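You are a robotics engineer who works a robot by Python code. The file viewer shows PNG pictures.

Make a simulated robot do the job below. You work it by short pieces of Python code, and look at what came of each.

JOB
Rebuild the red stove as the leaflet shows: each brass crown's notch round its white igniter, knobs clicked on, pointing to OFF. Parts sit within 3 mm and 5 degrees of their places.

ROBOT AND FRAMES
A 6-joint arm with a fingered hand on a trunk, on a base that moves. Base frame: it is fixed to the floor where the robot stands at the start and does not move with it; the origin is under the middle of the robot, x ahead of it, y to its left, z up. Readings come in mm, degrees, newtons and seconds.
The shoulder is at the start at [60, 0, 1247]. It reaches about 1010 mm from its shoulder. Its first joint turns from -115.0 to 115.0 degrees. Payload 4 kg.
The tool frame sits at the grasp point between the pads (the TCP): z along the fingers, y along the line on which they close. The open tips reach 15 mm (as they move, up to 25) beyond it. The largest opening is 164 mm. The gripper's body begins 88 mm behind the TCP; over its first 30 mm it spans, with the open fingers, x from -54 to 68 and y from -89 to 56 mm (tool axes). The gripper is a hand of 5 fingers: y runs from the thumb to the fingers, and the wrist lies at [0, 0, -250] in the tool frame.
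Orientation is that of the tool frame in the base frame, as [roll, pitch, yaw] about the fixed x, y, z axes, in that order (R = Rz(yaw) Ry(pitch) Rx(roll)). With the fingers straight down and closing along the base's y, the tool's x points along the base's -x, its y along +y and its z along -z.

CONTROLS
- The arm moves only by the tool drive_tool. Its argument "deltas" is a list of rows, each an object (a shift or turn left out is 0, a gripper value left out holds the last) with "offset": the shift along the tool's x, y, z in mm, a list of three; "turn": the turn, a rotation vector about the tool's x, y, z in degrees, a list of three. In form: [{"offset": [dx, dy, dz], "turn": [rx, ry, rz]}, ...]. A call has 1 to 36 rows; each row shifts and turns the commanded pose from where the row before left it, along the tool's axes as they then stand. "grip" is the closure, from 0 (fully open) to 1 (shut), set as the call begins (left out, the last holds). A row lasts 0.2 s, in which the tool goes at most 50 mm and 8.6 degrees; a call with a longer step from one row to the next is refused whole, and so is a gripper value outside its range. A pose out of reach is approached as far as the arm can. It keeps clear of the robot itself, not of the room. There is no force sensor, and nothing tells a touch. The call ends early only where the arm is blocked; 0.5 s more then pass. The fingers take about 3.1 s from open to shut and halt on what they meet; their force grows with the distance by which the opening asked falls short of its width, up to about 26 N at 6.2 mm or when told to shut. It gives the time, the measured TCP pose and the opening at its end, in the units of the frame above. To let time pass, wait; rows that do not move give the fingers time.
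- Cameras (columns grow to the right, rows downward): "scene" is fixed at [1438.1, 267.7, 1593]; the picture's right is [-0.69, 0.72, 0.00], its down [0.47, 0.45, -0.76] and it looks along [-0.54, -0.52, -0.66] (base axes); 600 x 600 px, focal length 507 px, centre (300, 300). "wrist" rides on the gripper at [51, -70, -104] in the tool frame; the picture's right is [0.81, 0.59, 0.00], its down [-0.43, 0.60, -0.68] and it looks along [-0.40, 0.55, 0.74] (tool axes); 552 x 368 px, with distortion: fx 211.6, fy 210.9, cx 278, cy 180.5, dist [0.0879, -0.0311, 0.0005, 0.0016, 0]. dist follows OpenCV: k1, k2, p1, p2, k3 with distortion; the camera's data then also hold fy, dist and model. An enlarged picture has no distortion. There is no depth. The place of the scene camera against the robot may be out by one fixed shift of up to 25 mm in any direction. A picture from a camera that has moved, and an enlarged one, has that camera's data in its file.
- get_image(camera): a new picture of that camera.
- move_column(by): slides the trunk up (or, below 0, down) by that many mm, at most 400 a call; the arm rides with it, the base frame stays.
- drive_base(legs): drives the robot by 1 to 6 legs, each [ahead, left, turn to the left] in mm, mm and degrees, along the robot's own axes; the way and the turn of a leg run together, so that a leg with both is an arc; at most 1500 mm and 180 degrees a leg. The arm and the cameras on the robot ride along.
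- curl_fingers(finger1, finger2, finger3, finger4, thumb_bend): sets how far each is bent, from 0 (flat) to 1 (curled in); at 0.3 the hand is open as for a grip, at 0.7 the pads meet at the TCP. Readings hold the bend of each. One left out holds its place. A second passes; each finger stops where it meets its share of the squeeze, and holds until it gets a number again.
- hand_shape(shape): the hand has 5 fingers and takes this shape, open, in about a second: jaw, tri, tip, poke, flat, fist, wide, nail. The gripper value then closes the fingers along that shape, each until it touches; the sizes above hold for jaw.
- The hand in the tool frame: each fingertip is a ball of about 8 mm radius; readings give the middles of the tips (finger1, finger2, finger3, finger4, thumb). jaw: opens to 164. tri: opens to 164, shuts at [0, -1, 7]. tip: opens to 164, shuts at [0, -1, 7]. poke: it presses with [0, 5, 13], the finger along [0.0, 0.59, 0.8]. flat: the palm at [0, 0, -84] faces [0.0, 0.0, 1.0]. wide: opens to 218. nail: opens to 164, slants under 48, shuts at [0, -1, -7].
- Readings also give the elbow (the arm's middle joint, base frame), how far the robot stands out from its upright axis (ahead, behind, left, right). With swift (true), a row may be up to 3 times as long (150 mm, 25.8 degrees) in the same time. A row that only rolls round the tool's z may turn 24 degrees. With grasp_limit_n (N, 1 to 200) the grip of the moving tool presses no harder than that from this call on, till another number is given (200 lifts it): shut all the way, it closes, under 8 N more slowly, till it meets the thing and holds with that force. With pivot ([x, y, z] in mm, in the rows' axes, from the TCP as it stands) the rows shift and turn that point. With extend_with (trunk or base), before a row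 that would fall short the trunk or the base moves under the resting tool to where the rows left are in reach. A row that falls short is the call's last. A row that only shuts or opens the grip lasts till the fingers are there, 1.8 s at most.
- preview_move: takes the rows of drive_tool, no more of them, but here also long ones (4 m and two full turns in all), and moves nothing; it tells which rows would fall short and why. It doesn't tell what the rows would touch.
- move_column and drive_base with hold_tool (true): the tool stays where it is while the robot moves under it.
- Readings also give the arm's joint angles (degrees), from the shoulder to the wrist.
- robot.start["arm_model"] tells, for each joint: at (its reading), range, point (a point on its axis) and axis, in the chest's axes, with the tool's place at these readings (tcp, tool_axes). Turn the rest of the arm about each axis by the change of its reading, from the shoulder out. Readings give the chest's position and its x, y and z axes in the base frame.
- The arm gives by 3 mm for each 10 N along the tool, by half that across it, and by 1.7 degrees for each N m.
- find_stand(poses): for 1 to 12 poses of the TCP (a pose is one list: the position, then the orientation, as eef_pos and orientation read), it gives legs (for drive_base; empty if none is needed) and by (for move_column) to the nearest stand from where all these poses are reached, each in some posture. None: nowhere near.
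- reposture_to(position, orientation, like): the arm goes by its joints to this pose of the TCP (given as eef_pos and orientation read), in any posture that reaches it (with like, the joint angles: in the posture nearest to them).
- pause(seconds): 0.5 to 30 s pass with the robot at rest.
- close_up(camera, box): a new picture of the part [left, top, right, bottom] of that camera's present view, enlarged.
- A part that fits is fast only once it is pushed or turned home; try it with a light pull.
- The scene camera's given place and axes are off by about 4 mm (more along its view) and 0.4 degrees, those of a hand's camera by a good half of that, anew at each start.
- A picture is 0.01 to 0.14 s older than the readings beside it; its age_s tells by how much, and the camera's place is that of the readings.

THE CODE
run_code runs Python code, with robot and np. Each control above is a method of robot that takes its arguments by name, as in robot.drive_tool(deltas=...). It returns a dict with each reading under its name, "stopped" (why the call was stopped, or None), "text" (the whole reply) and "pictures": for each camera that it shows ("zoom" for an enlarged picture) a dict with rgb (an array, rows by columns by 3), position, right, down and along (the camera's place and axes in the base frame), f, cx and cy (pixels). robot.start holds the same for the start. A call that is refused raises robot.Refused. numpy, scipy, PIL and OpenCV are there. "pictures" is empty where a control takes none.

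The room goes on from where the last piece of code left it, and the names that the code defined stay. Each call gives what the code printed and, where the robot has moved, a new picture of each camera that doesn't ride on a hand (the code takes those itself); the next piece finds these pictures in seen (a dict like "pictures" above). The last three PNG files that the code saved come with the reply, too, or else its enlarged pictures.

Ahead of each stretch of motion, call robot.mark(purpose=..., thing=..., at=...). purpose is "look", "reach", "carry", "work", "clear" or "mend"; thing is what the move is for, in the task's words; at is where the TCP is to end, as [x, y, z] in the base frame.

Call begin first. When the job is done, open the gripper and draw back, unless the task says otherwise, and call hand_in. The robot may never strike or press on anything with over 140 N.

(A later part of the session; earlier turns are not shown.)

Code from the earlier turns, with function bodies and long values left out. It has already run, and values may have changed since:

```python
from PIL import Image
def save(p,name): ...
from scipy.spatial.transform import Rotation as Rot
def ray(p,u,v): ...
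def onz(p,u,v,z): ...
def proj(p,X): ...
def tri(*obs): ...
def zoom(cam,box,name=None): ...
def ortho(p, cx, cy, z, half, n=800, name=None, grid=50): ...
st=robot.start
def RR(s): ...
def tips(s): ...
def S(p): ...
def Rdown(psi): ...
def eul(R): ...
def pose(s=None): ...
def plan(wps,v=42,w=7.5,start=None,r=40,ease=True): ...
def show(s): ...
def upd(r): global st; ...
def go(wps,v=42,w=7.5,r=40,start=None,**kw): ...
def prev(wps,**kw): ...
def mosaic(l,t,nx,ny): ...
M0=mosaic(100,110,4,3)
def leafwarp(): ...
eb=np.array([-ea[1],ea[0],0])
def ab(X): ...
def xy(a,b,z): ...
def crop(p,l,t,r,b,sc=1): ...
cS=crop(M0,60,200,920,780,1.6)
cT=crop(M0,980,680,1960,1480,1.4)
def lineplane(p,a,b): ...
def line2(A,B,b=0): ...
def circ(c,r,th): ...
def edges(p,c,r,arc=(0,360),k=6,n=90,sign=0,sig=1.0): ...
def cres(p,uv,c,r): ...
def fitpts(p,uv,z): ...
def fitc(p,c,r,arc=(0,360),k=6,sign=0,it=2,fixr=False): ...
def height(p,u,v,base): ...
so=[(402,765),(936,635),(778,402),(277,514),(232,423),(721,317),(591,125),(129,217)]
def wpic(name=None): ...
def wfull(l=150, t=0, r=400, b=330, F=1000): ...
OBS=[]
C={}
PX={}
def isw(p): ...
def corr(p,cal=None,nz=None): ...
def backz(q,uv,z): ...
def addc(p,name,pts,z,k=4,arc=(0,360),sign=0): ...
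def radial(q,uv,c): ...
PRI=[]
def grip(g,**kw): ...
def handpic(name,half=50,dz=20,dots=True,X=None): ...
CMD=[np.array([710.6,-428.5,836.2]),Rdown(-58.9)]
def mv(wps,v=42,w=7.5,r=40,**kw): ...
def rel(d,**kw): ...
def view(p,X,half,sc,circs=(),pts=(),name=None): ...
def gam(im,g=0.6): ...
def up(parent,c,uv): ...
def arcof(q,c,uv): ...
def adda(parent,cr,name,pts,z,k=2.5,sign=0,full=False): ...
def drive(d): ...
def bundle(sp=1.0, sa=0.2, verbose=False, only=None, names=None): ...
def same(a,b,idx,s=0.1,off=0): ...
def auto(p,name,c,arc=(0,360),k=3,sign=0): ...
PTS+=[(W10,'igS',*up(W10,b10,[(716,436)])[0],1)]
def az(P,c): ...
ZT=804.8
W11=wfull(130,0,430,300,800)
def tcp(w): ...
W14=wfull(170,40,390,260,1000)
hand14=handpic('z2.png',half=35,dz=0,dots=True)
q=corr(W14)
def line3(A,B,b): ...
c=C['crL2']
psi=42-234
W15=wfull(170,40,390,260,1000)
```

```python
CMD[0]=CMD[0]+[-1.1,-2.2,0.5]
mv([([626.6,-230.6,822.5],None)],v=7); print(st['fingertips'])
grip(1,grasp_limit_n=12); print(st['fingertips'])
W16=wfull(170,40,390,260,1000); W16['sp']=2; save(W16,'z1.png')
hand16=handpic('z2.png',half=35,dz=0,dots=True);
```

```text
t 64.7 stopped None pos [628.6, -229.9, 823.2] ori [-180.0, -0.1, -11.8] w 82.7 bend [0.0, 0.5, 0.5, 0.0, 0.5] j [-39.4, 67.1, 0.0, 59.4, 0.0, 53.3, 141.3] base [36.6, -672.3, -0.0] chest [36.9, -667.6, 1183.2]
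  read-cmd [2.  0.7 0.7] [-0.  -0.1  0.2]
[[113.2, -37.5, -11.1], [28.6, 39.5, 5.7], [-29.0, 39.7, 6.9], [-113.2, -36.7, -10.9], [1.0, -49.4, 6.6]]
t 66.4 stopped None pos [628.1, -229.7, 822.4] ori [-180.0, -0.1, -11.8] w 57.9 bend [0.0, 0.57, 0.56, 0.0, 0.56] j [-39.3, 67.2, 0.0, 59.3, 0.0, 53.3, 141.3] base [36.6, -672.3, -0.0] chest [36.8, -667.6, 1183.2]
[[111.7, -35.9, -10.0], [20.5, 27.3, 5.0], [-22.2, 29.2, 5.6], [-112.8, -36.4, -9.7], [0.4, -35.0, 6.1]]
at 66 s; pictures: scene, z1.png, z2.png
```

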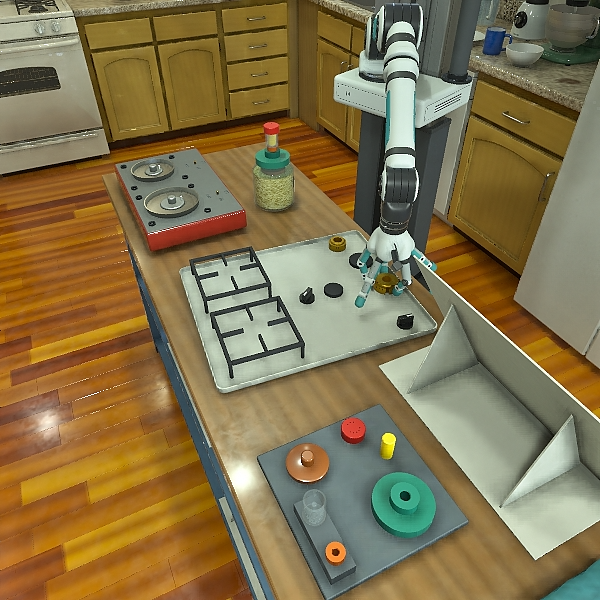

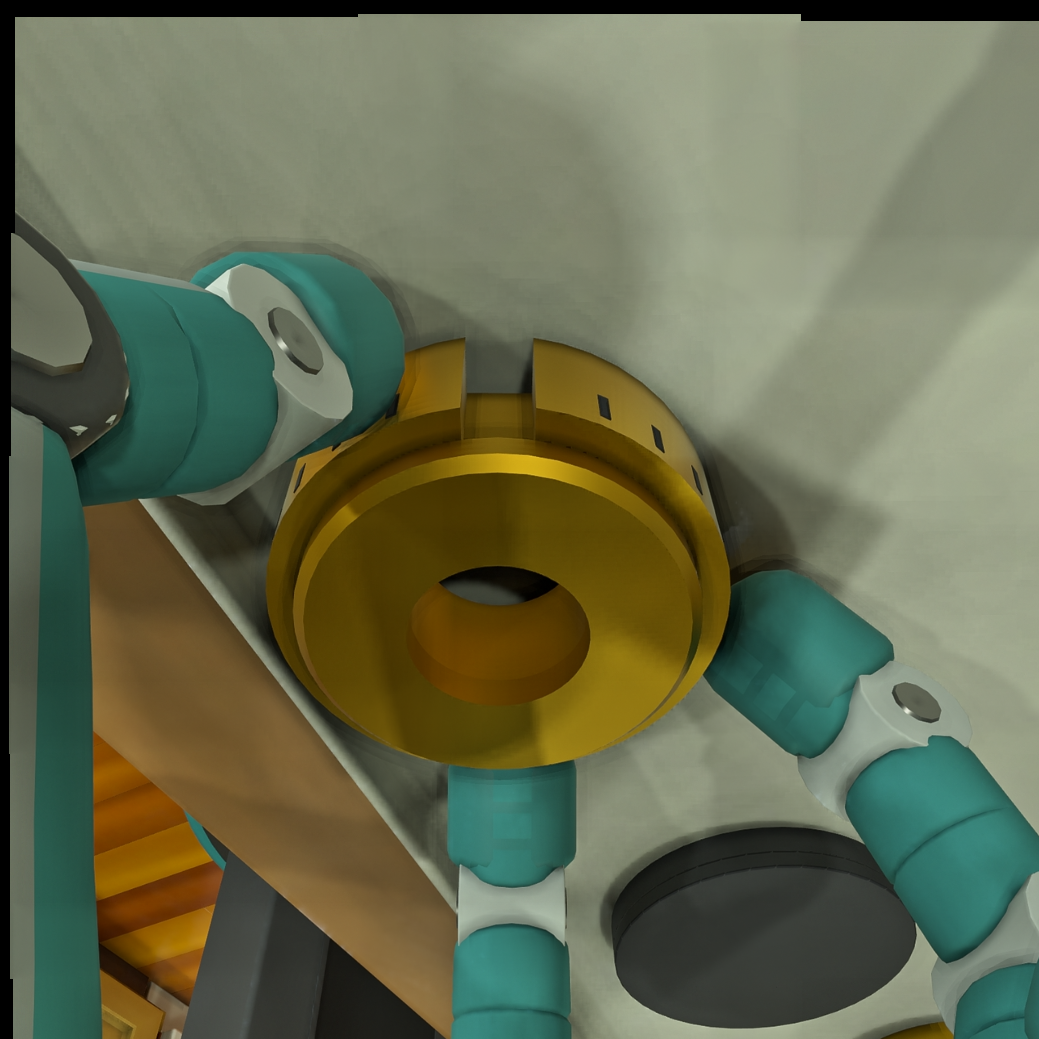

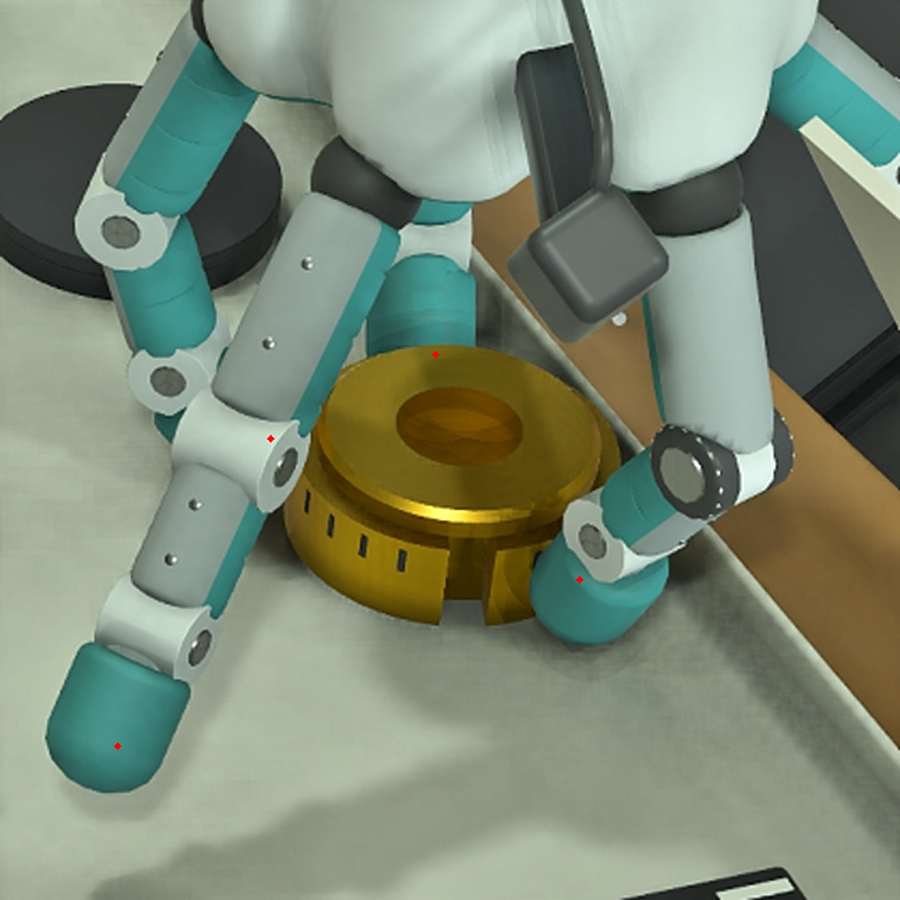

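```python
c=C['postL']
robot.mark(purpose='carry',thing='large brass crown',at=[c[0],c[1],891])
wps=[([CMD[0][0],CMD[0][1],935],None),([c[0]-3,c[1]+25,945],Rdown(-74.4)),([c[0],c[1],916],None)]
mv(wps,v=38,r=50); print(st['fingertips'])
W17=wfull(170,0,390,260,1000); W17['sp']=2.5; save(W17,'z1.png')
hand17=handpic('z2.png',half=25,dz=-20,dots=False);
```

```text
t 71.6 stopped None pos [805.7, -823.1, 914.7] ori [-179.9, 0.3, 105.5] w 56.8 bend [0.27, 0.58, 0.56, 0.26, 0.56] j [12.3, 66.0, 0.0, 47.2, -0.2, 66.5, -27.7] base [36.6, -672.3, -0.0] chest [38.7, -668.8, 1183.0]
  read-cmd [ 1.4  0.9 -1.3] [-0.3  0.  -0.1]
[[88.7, -28.2, 5.6], [20.5, 26.9, 5.1], [-22.2, 29.2, 5.6], [-90.1, -29.0, 5.2], [0.4, -35.0, 6.1]]
at 72 s; pictures: scene, z1.png, z2.png
```

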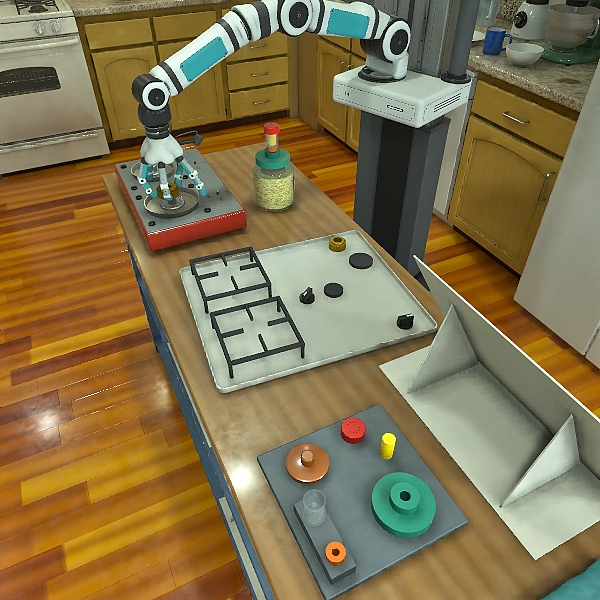

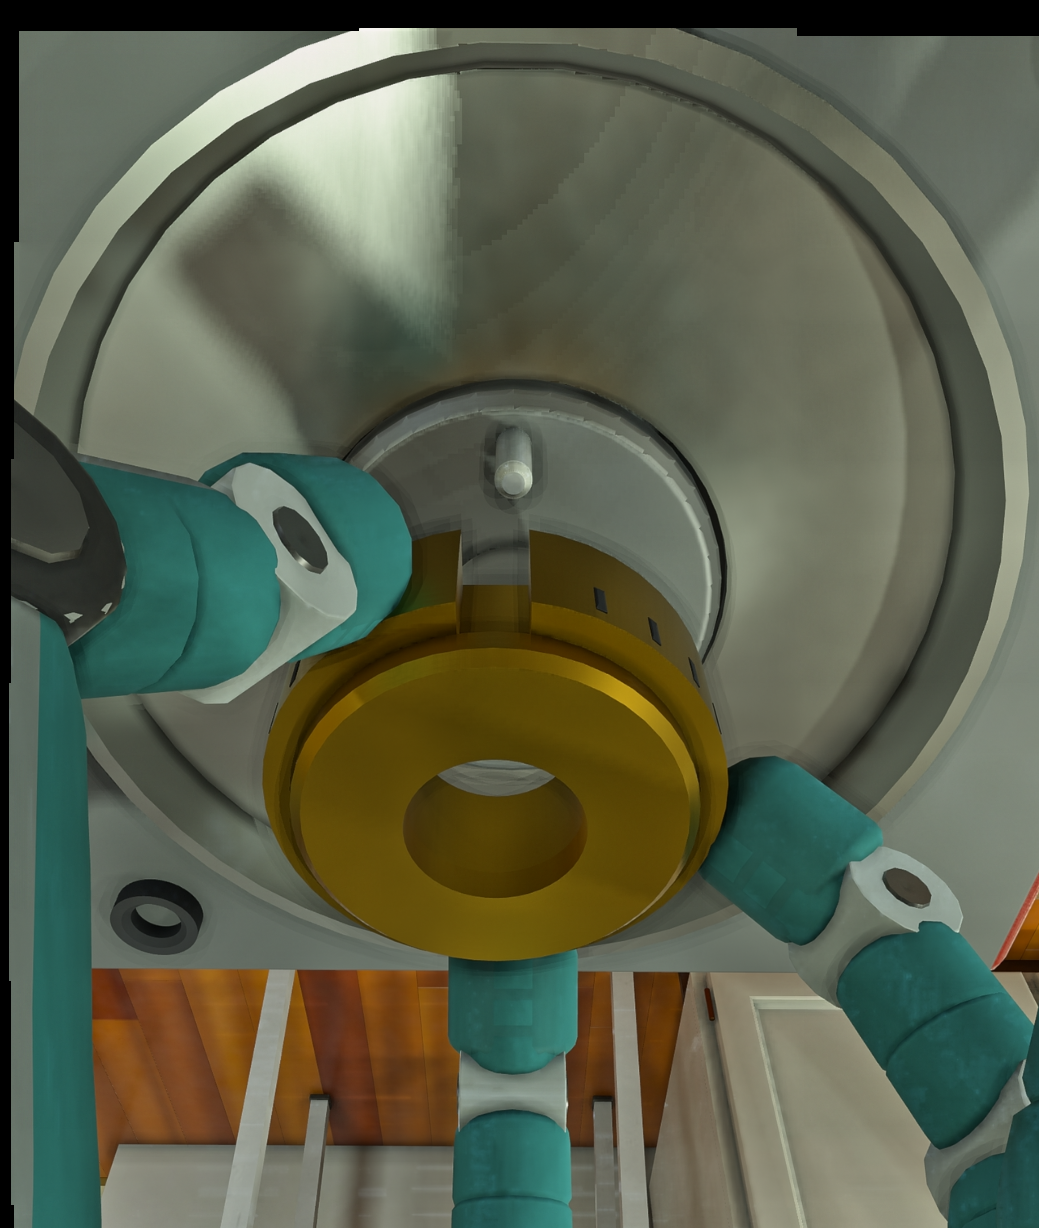

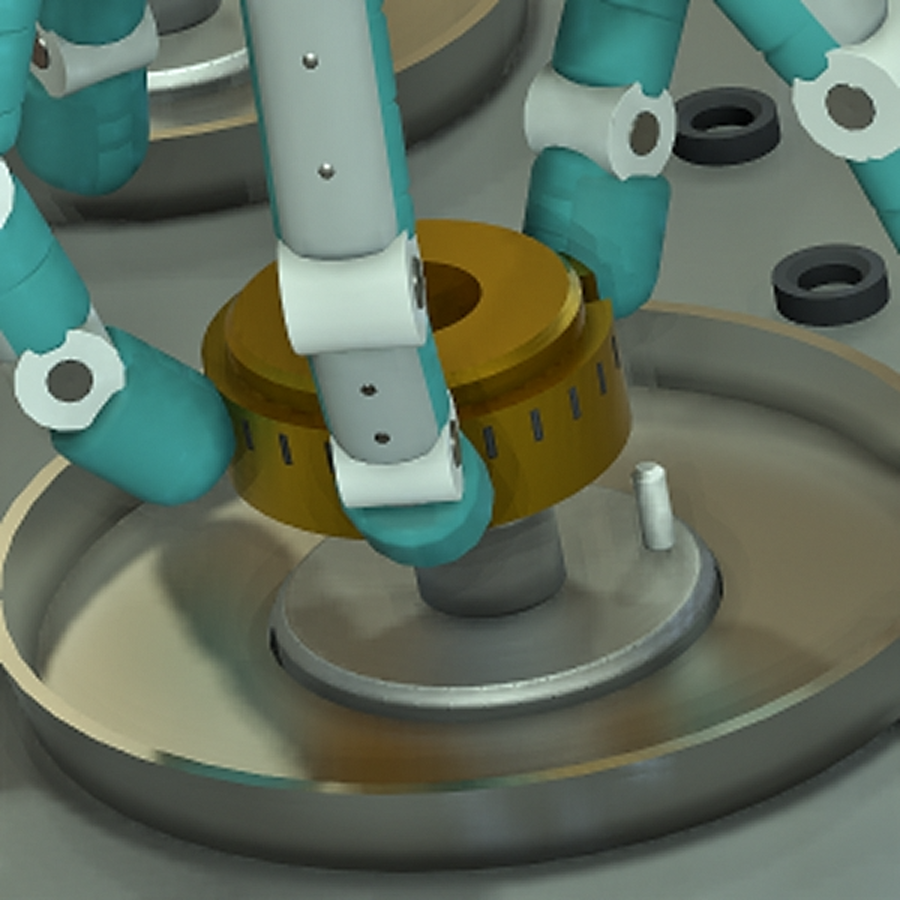

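```python
adda(W17,None,'cL17',[(403,829),(495,760),(587,829),(495,898)],920,k=2,full=True)
adda(W17,None,'cL17b',[(532,530),(600,548),(660,586),(690,625)],897.5,k=2)
adda(hand17,None,'cL17b',np.array([(234,485),(280,520),(335,537),(500,524),(560,503),(630,440)])/1.5,897.5,k=1.5)
OBS[-1]=(OBS[-1][0],OBS[-1][1],OBS[-1][2][(OBS[-1][2][:,0]<335/1.5)|(OBS[-1][2][:,0]>500/1.5)])
adda(hand17,None,'cL17',np.array([(428,260),(462,267),(481,290),(468,315),(438,330)])/1.5,920,k=1.5)
PTS+=[(W17,'igL',514,481,1)]
auto(W17,'discL',C['discL'],arc=(85,200),k=5)
same('cL17','crL',[3],0.05); PRI.append(lambda cc,pp:np.r_[(cc['cL17b'][3]-30)/0.1,(cc['cL17'][2]-cc['cL17b'][2]-22.5)/0.4,(cc['cL17'][:2]-cc['cL17b'][:2])/0.5])
C['cL17b'][3]=30
bundle(only=[W17],names=['postL','discLb']); print(tcp(W17)[0],CMD[0])
q=corr(W17)
for uv in [(461,530),(529,530)]: print('notch',az(onz(q,*uv,C['cL17b'][2]),C['cL17b']))
_,a=view(W17,[804,-824,890],330,1.5,circs=[C['discL'],C['cL17'],C['cL17b'],[*C['postL'][:2],873.4,11]],name='z1.png')
_,a=view(hand17,[804,-824,890],220,2,circs=[C['discL'],C['cL17'],C['cL17b'],[*C['postL'][:2],873.4,11]],name='z2.png')
```

```text
cL17 [ 808.7 -827.6  920. ] 11.92 90 0.24
cL17b [ 808.9 -827.7  897.5] 31.32 89 0.13
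cL17b [ 808.  -828.4  897.5] 29.72 74 0.23
cL17 [ 807.4 -829.9  920. ] 11.97 90 0.05
discL [ 803.5 -825.   871.3] 32.55 65 0.67
  postL s 0.42;  postL w 0.43;  discL s 0.55;  discL w 0.68;  discLb s 0.4;  postL w 0.39;  cL17 w 0.28;  cL17b w 0.34;  cL17b s 0.72;  cL17 s 0.2;  discL w 1.22;  igL w [3.1 0.4];  igL s [0.1 0.7];  igL w [-3.1  0.2];
nz [ 1.7  -0.7   0.69  0.31  0.26  0.26]
postL [ 804.45 -824.04  888.62   10.99]
discL [ 804.53 -824.28  871.37   32.35]
discLb [ 804.5  -824.26  866.06   32.38]
cL17 [ 808.83 -826.94  921.67   11.69]
cL17b [ 808.88 -826.38  899.05   30.11]
igL [ 780.13 -814.51  886.61]
[ 807.  -822.9  914.9] [ 804.3 -824.   916. ]
notch (np.float64(169.2), np.float64(30.3))
notch (np.float64(153.2), np.float64(30.2))
at 72 s; pictures: z1.png, z2.png
```

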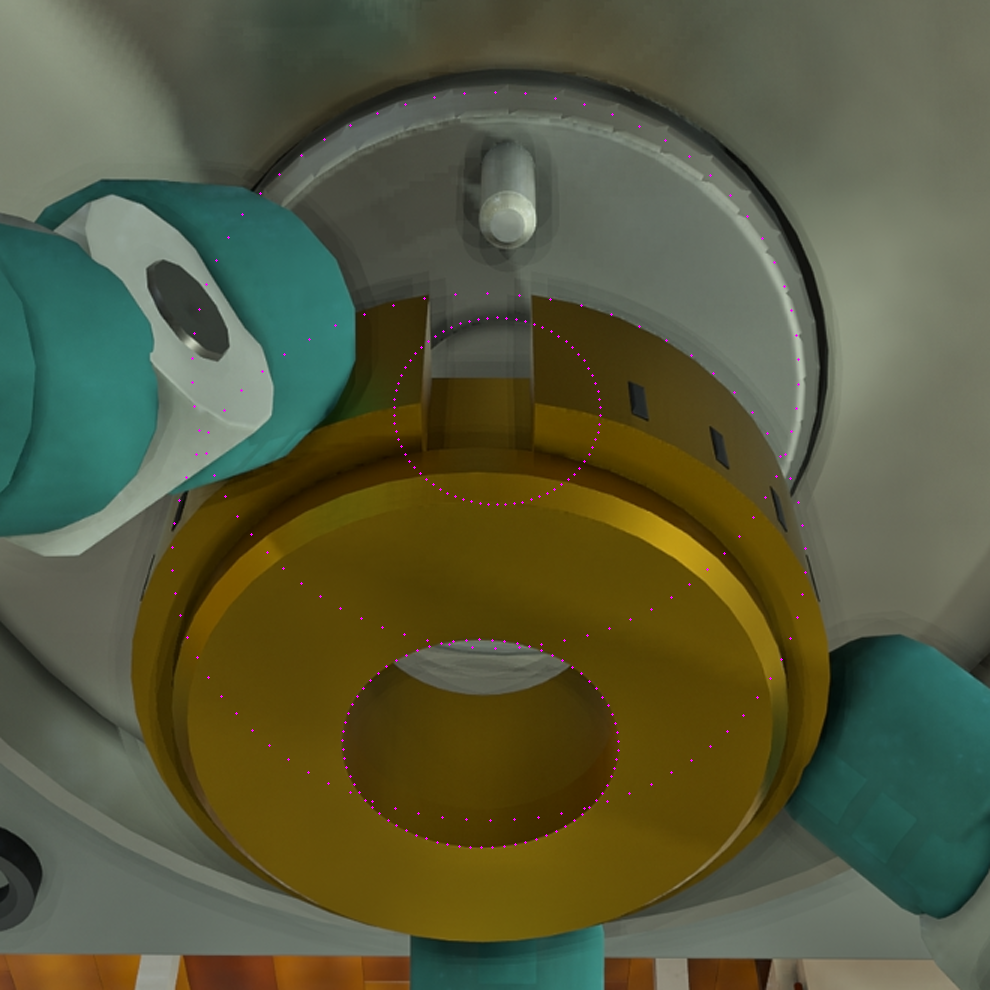

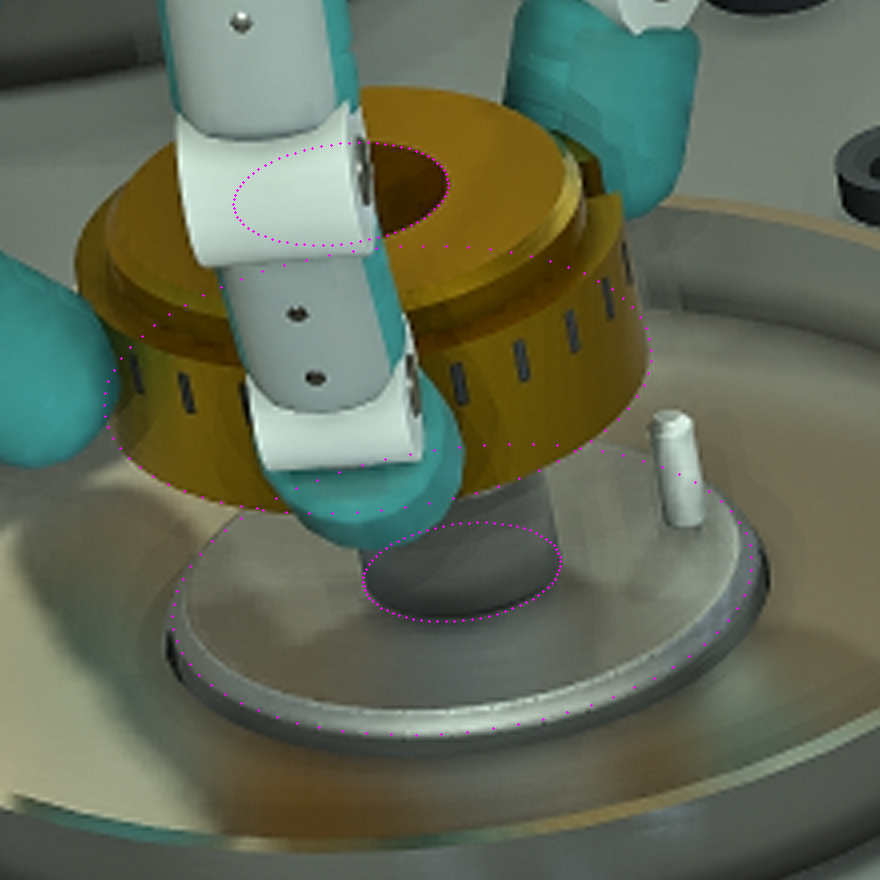

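```python
OBS[:]=[o for o in OBS if not(o[0] is W17 and o[1]=='discL')]
W17['nz']=np.zeros(6)
v17,im=view(W17,[800,-823,873],270,2.0); Image.fromarray(gam(im,.8)).save('z1.png')
bundle(only=[W17],names=['postL','discLb','discL']); print(tcp(W17)[0],CMD[0])
```

```text
postL s 0.4;  postL w 0.37;  discL s 0.18;  discL w 0.71;  discLb s 0.24;  postL w 0.31;  cL17 w 0.23;  cL17b w 0.26;  cL17b s 0.38;  cL17 s 0.22;  igL w [ 0.2 -0.2];  igL s [-0.2 -0. ];  igL w [-0.1  0.1];
nz [ 1.41 -0.79 -0.84 -0.    0.    0.01]
postL [ 804.35 -824.01  888.65   10.94]
discL [ 804.33 -824.14  871.32   32.55]
discLb [ 804.34 -824.14  866.22   32.57]
cL17 [ 808.38 -827.7   921.21   11.66]
cL17b [ 808.56 -827.33  898.44   30.  ]
igL [ 779.96 -814.94  886.73]
[ 807.1 -823.9  913.9] [ 804.3 -824.   916. ]
at 72 s; pictures: z1.png
```

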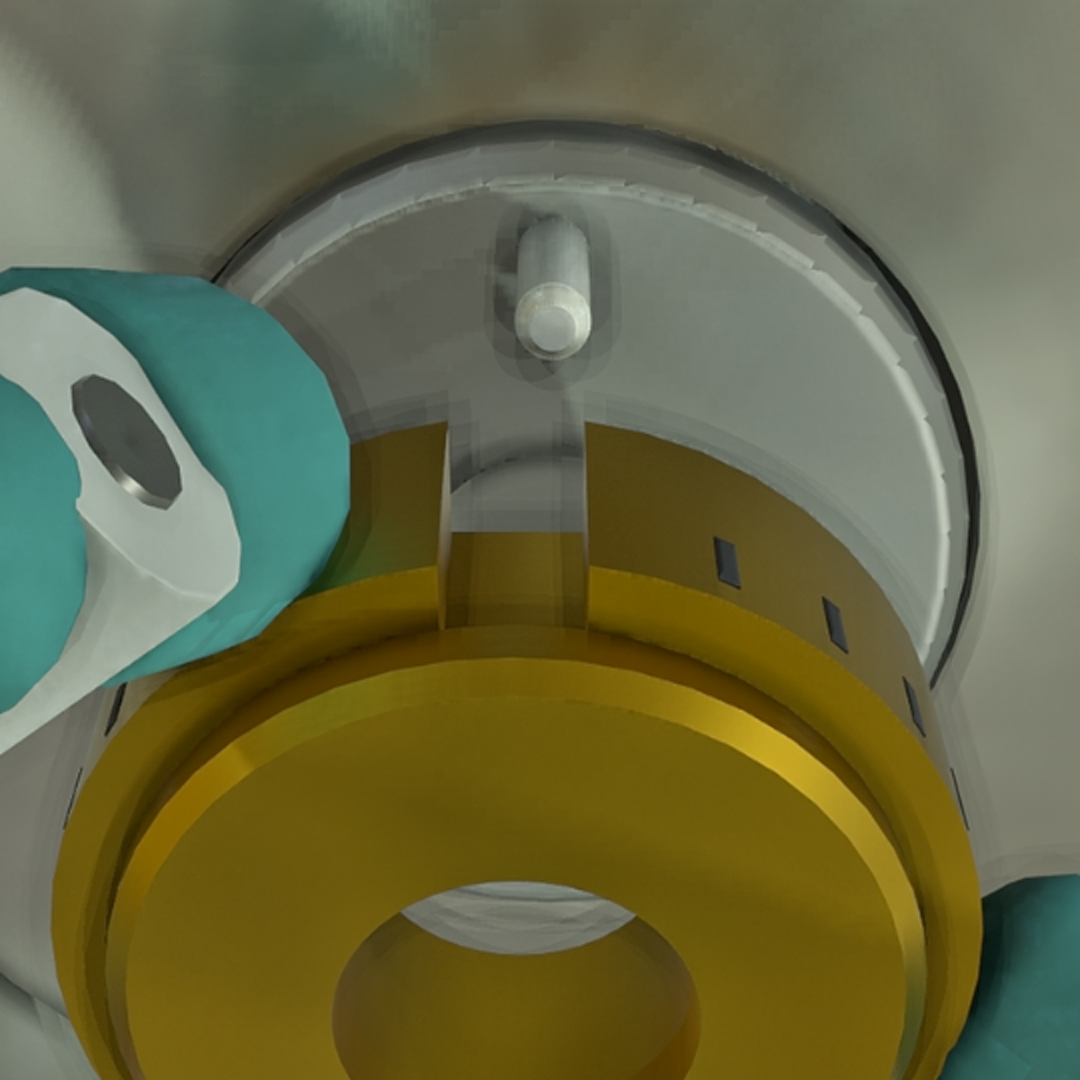

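```python
q=corr(W17); nz_=[az(onz(q,*uv,C['cL17b'][2]),C['cL17b'])[0] for uv in [(461,530),(529,530)]]; print(nz_,np.mean(nz_),az(PX['igL'],C['postL']))
dpsi=159.6-np.mean(nz_)
CMD[0]=CMD[0]+[2,0,-1.5]
def Rz(a): return Rot.from_euler('z',a,degrees=True).as_matrix()
mv([(CMD[0]+[-4.1,3.4,-6],Rz(dpsi)@CMD[1])],v=5)
W18=wfull(170,0,390,260,1000); W18['sp']=2.5; save(W18,'z1.png')
hand18=handpic('z2.png',half=25,dz=-15,dots=False);
```

```text
[np.float64(168.8), np.float64(152.8)] 160.8 (np.float64(159.6), np.float64(26.0))
t 72.6 stopped None pos [802.2, -818.7, 909.5] ori [179.7, 0.2, 104.6] w 56.6 bend [0.27, 0.58, 0.56, 0.27, 0.56] j [12.1, 64.9, 0.0, 50.3, 0.1, 64.4, -26.6] base [36.6, -672.3, -0.0] chest [38.6, -668.7, 1183.0]
  read-cmd [-0.   1.9  1. ] [-0.1 -0.3  0.2]
at 73 s; pictures: scene, z1.png, z2.png
```

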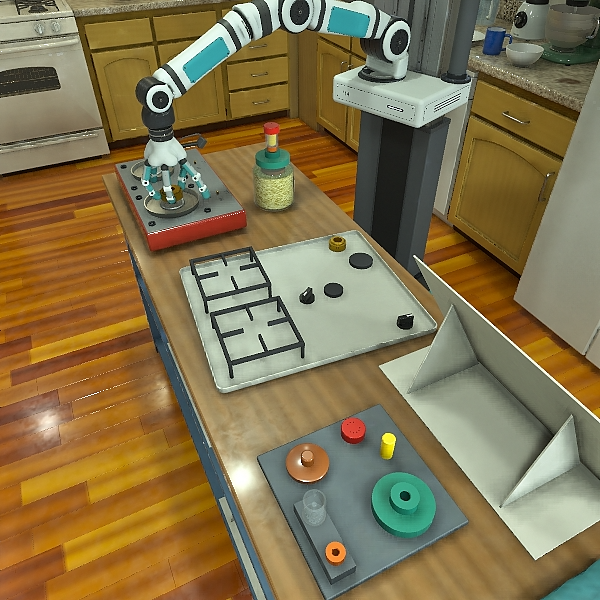

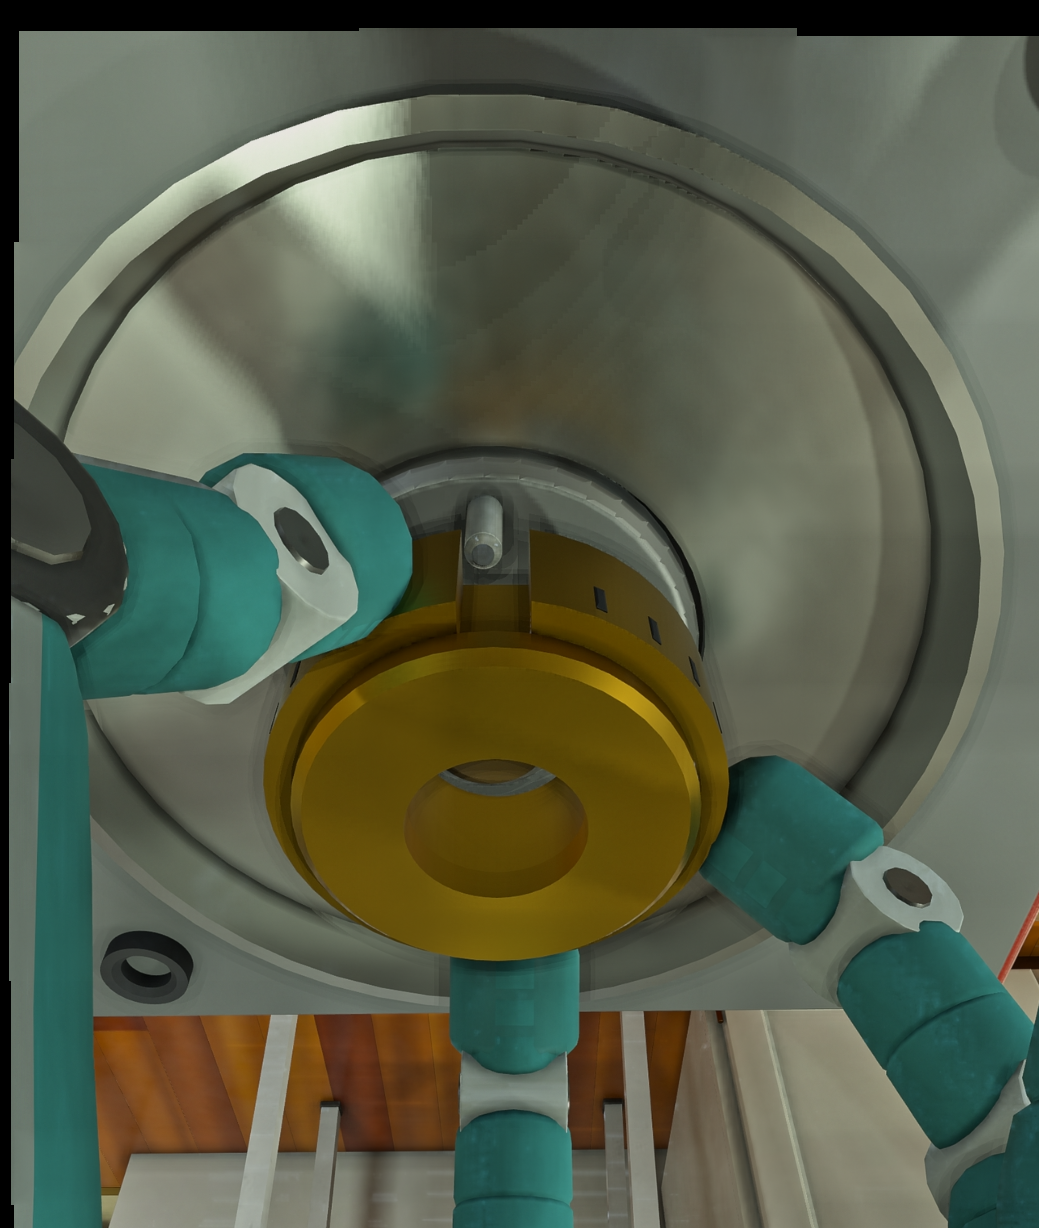

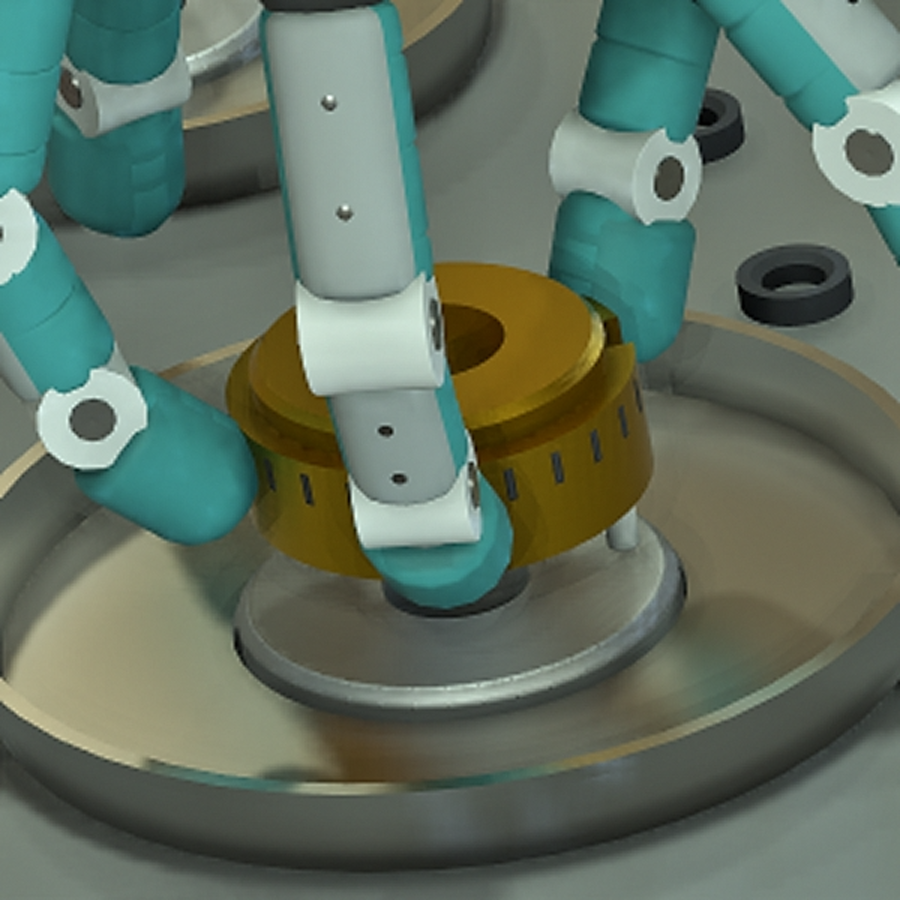

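```python
def crownpri(a,b,R):
    same(a,'crL',[3],0.05); C[b][3]=R
    PRI.append(lambda cc,pp:np.r_[(cc[b][3]-R)/0.1,(cc[a][2]-cc[b][2]-22.6)/0.4,(cc[a][:2]-cc[b][:2])/0.5])
adda(W18,None,'cL18',[(404,829),(496,759),(588,829),(496,898)],915,k=2,full=True)
adda(W18,None,'cL18b',[(532,530),(600,548),(660,586),(690,625)],892.5,k=2)
adda(hand18,None,'cL18b',np.array([(515,568),(560,553),(610,527),(650,480)])/1.5,892.5,k=1.5)
adda(hand18,None,'cL18',np.array([(450,303),(485,309),(504,331),(490,357),(458,372)])/1.5,915,k=1.5)
PTS+=[(W18,'igL',483,554,1)]
crownpri('cL18','cL18b',30)
bundle(only=[W18],names=['postL','discLb','discL']); print(tcp(W18)[0],CMD[0])
q=corr(W18); nz_=[az(onz(q,*uv,C['cL18b'][2]),C['cL18b'])[0] for uv in [(461,530),(529,530)]]; print(nz_,np.mean(nz_))
print('socket',onz(q,146,973,872.2)); Sv=corr(cS); so3=np.array([onz(Sv,*uv,872.2) for uv in so]); print(so3)
```

```text
cL18 [ 803.1 -821.9  915. ] 11.64 90 0.01
cL18b [ 804.1 -822.6  892.5] 31.12 82 0.1
cL18b [ 804.3 -820.4  892.5] 30.03 90 0.01
cL18 [ 803.9 -821.   915. ] 11.68 90 0.08
  postL s 0.4;  postL w 0.37;  discL s 0.18;  discL w 0.71;  discLb s 0.24;  postL w 0.31;  cL18 w 0.18;  cL18b w 0.36;  cL18b s 0.16;  cL18 s 0.15;  igL w [ 0.2 -0.1];  igL s [-0.2 -0. ];  igL w [-0.1  0.1];  igL w [-0.  -0.1];
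nz [-0.18 -0.13 -0.42 -0.02  0.05 -0.  ]
postL [ 804.35 -824.01  888.65   10.94]
discL [ 804.33 -824.14  871.32   32.55]
discLb [ 804.34 -824.14  866.22   32.57]
cL18 [ 803.12 -822.21  914.21   11.66]
cL18b [ 803.32 -821.91  891.48   30.01]
igL [ 779.96 -814.94  886.73]
[ 801.9 -818.9  909. ] [ 802.2 -820.6  908.5]
[np.float64(167.3), np.float64(151.3)] 159.3
socket [ 847.  -919.1  872.2]
[[  901.5  -778.3   872.2]
 [  761.   -726.6   872.2]
 [  708.8  -866.8   872.2]
 [  849.2  -918.6   872.2]
 [  828.1  -974.9   872.2]
 [  687.6  -923.1   872.2]
 [  635.4 -1063.1   872.2]
 [  775.7 -1115.7   872.2]]
at 73 s; pictures: none, as the robot has not moved
```

```python
mv([(CMD[0]+[1.0,-1.8,-1.5],None),(CMD[0]+[1.0,-1.8,-18.3],None)],v=3.5,r=1)
W19=wfull(170,0,390,260,1000); W19['sp']=2.5; save(W19,'z1.png')
hand19=handpic('z2.png',half=25,dz=-10,dots=False); print(st['fingertips'])
```

```text
t 74.2 stopped None pos [804.0, -820.8, 891.0] ori [179.7, 0.1, 104.7] w 56.6 bend [0.27, 0.58, 0.56, 0.27, 0.56] j [12.2, 67.0, 0.0, 49.0, 0.1, 63.7, -26.7] base [36.6, -672.3, -0.0] chest [38.7, -668.8, 1183.0]
  read-cmd [0.8 1.6 0.8] [-0.  -0.3  0.3]
[[88.7, -28.2, 5.6], [20.5, 26.9, 5.1], [-20.8, 29.7, 5.3], [-89.4, -29.8, 4.4], [0.4, -35.0, 6.1]]
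at 74 s; pictures: scene, z1.png, z2.png
```

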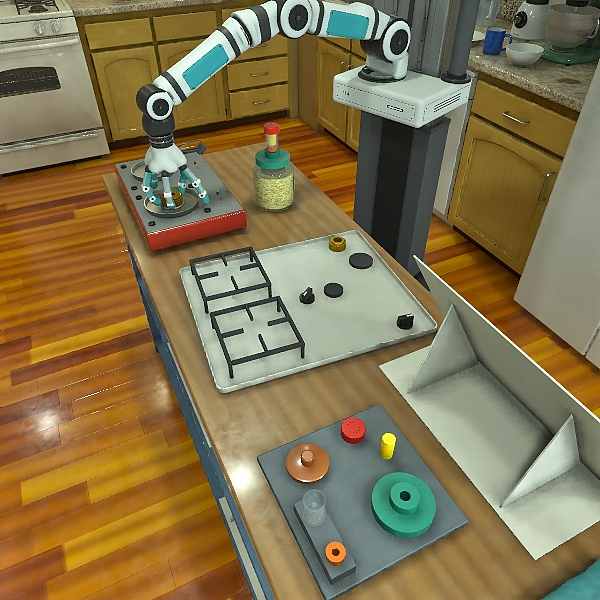

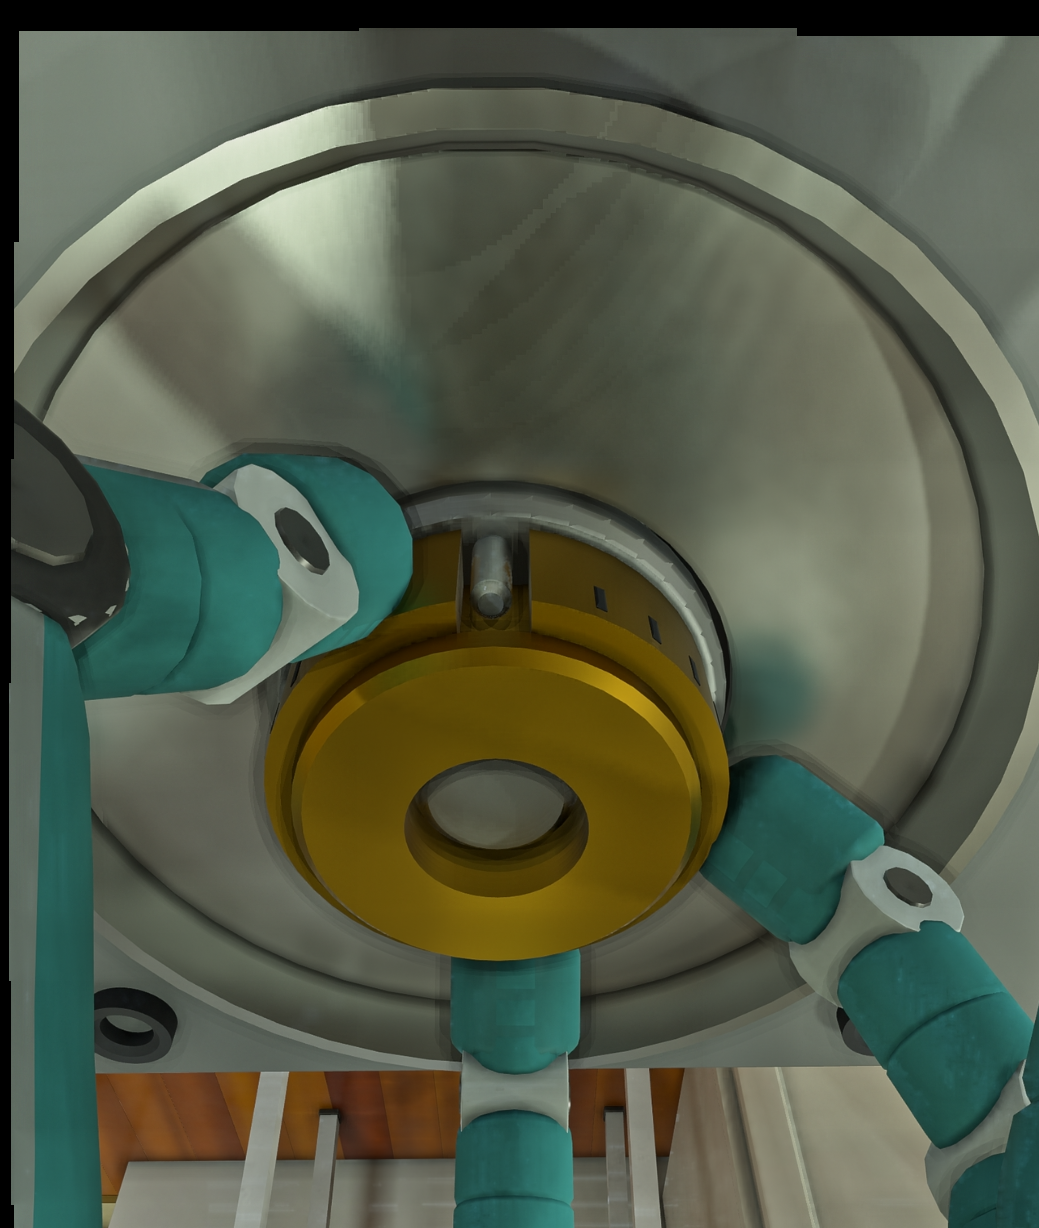

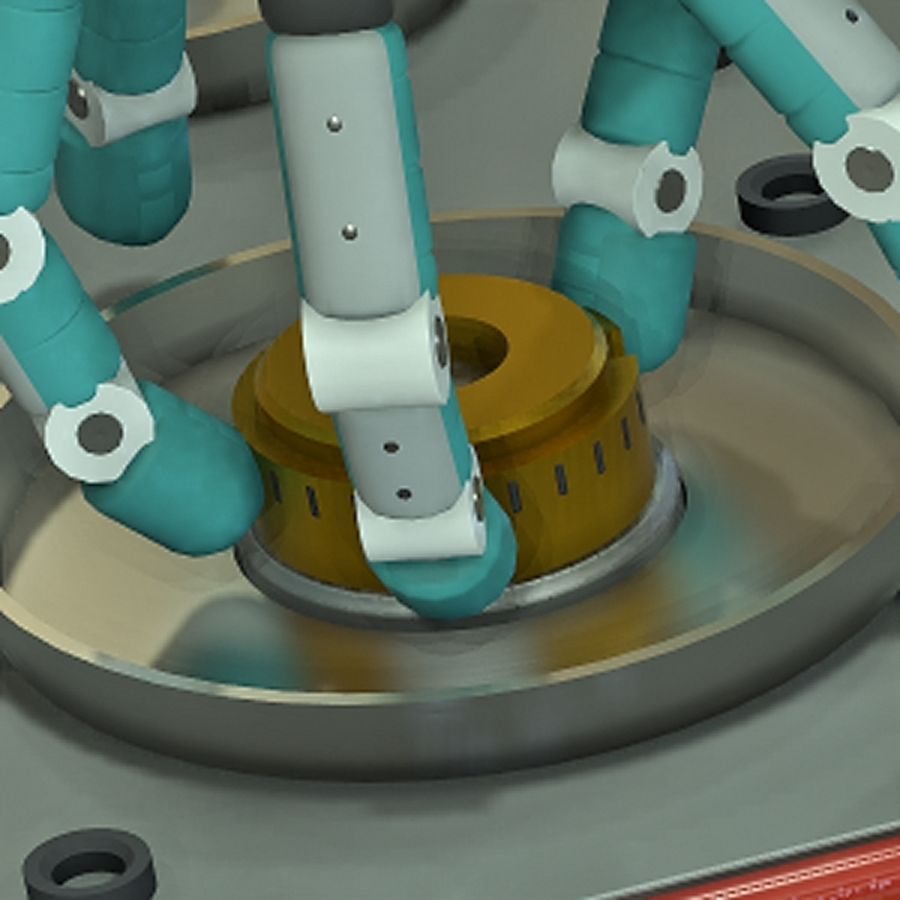

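```python
robot.mark(purpose='clear',thing='large brass crown',at=[CMD[0][0],CMD[0][1],950])
grip(0.55)
c=C['crS']; psi=-81-234+360
robot.mark(purpose='reach',thing='small brass crown',at=[c[0],c[1],823])
wps=[([CMD[0][0],CMD[0][1],950],None),([715,-560,945],Rdown(-10)),([c[0]+8,c[1]-6,905],Rdown(psi)),([c[0],c[1],852],None)]
mv(wps,r=50); print(st['fingertips'])
W20=wfull(170,0,390,260,1000); W20['sp']=2.5; save(W20,'z1.png')
pL=handpic('z3.png',half=25,dots=False,X=[804,-824,880])
auto(W20,'crS',C['crS'],k=30); bundle(only=[W20]); print(tcp(W20)[0],CMD[0])
```

```text
t 75.9 stopped None pos [803.5, -818.7, 890.9] ori [179.7, 0.2, 104.7] w 74.0 bend [0.0, 0.52, 0.52, 0.0, 0.52] j [12.1, 67.1, 0.0, 48.8, 0.1, 63.7, -26.7] base [36.6, -672.3, -0.0] chest [38.6, -668.7, 1183.0]
t 81.0 stopped None pos [580.4, -420.4, 853.0] ori [-179.8, 0.0, -135.1] w 74.0 bend [0.0, 0.52, 0.52, 0.0, 0.52] j [-27.1, 44.3, 0.0, 99.6, -0.3, 35.8, -107.5] base [36.6, -672.3, -0.0] chest [37.8, -667.9, 1182.1]
  read-cmd [0.1 1.2 1. ] [-0.1 -0.1 -0.1]
[[112.9, -37.2, -10.7], [26.2, 36.1, 5.9], [-26.5, 36.8, 7.0], [-110.7, -36.3, -9.1], [0.6, -45.0, 6.6]]
crS [ 582.2 -421.7  827.3] 11.63 89 0.74
  crS s 0.16;  crS w 0.16;  crS w 0.09;  crS w 0.21;
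nz [-1.92  0.58 -0.68 -0.06  0.    0.02]
crS [ 580.29 -421.64  827.32   11.67]
[ 578.5 -419.9  852.2] [ 580.3 -421.6  852. ]
at 81 s; pictures: scene, z1.png, z3.png
```

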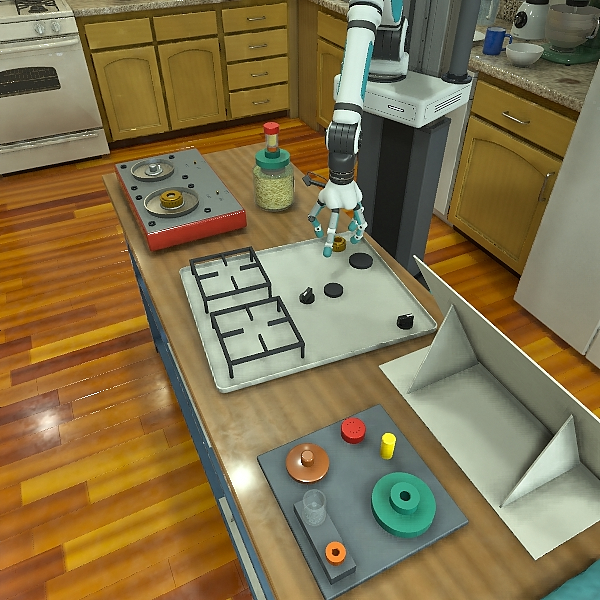

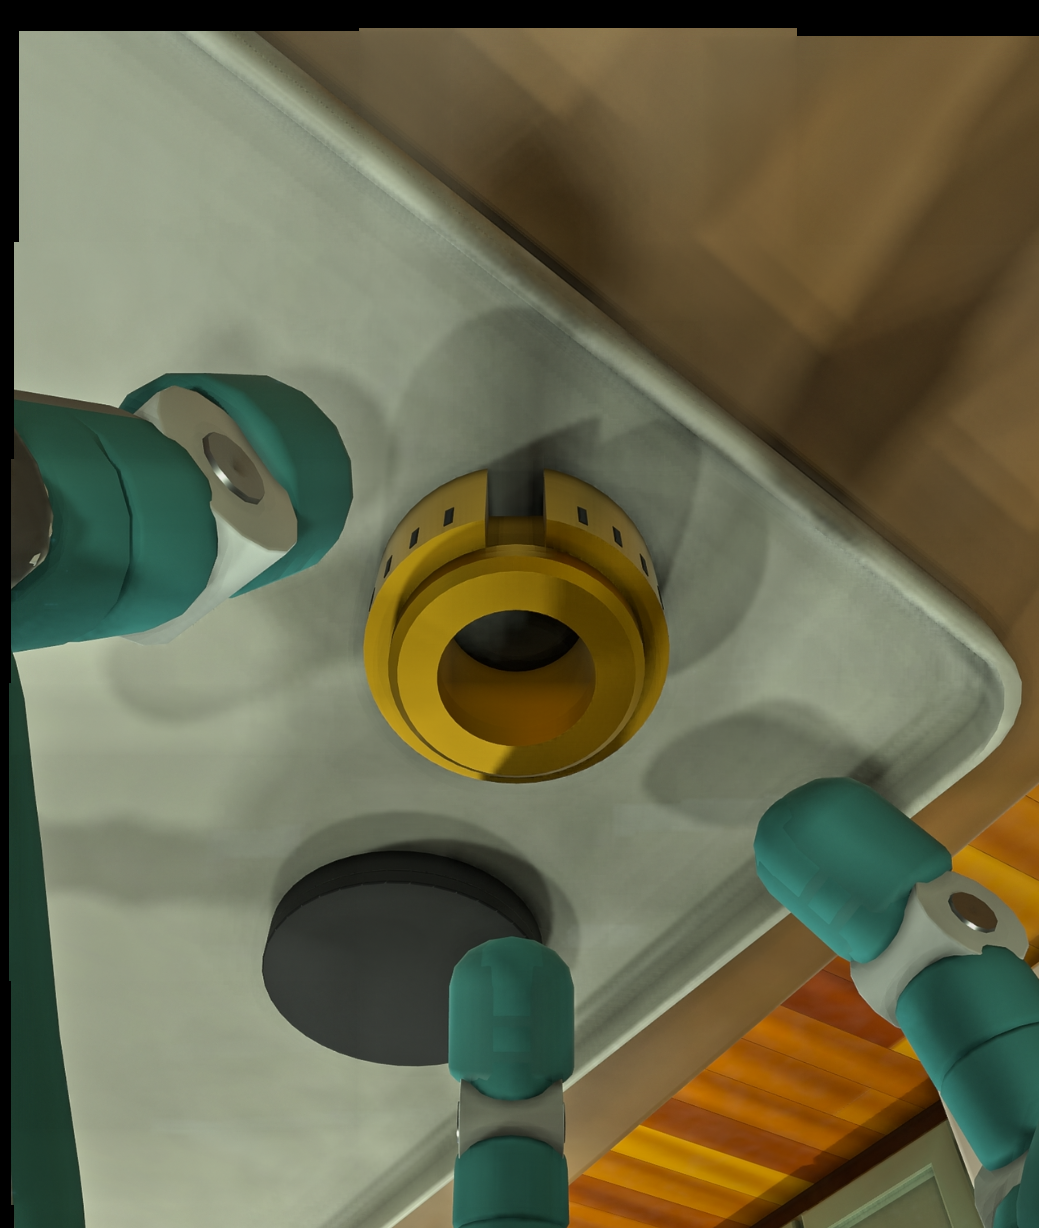

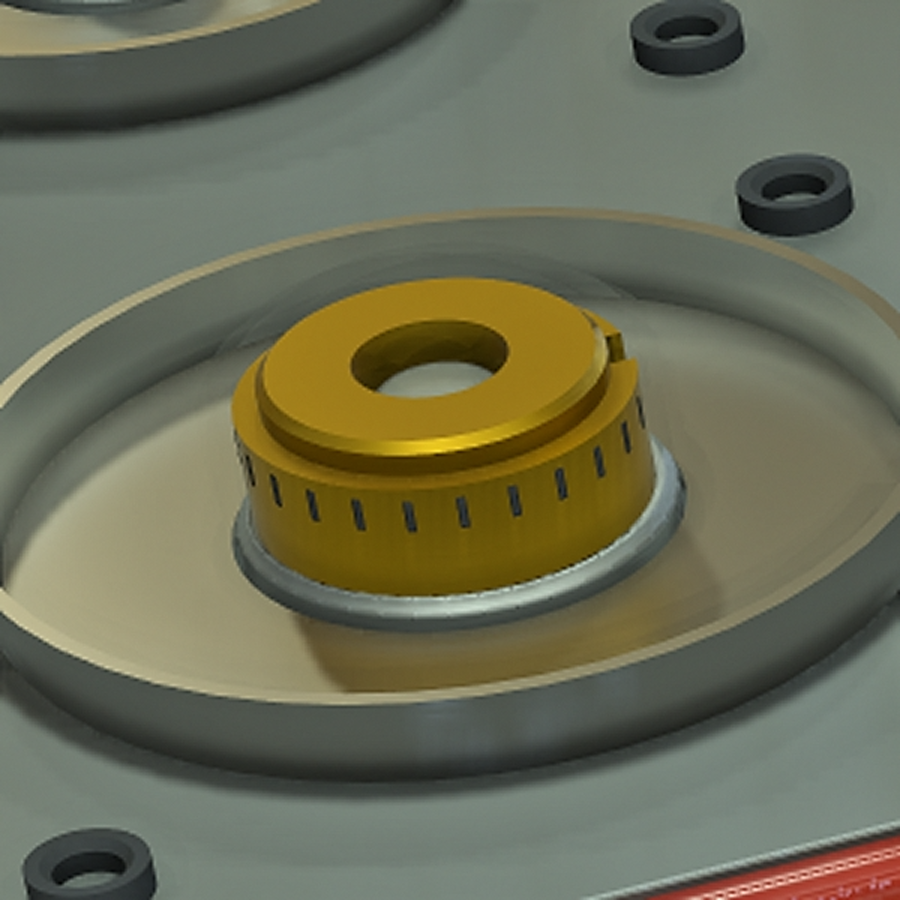

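```python
CMD[0]=CMD[0]+[-1.5,1.5,0.3]
c=C['crS']
mv([([c[0],c[1],840],None),([c[0],c[1],822.7],None)],v=10,grip=0.61)
grip(1,grasp_limit_n=12); print(st['fingertips'])
W21=wfull(170,40,390,260,1000); W21['sp']=2.5; save(W21,'z1.png')
q=corr(W20); print([az(onz(q,*uv,ZT),C['crS']) for uv in [(487,470),(544,470)]])
```

```text
t 82.2 stopped None pos [583.8, -421.3, 824.6] ori [-179.8, -0.1, -135.1] w 64.4 bend [0.0, 0.54, 0.54, 0.0, 0.54] j [-26.8, 48.0, 0.0, 98.5, -0.3, 33.4, -107.8] base [36.6, -672.3, -0.0] chest [37.9, -667.9, 1182.1]
  read-cmd [3.5 0.3 1.9] [-0.2 -0.1 -0.1]
t 84.1 stopped None pos [583.8, -421.3, 824.5] ori [-179.8, -0.1, -135.1] w 42.5 bend [0.15, 0.59, 0.6, 0.15, 0.6] j [-26.8, 48.0, 0.0, 98.5, -0.3, 33.3, -107.7] base [36.6, -672.3, -0.0] chest [37.9, -667.9, 1182.1]
[[101.1, -33.0, -1.5], [18.4, 23.9, 5.9], [-17.6, 22.6, 5.8], [-101.7, -32.6, -1.6], [-0.1, -27.1, 5.7]]
[(np.float64(-69.9), np.float64(22.9)), (np.float64(-91.2), np.float64(22.8))]
at 84 s; pictures: scene, z1.png
```

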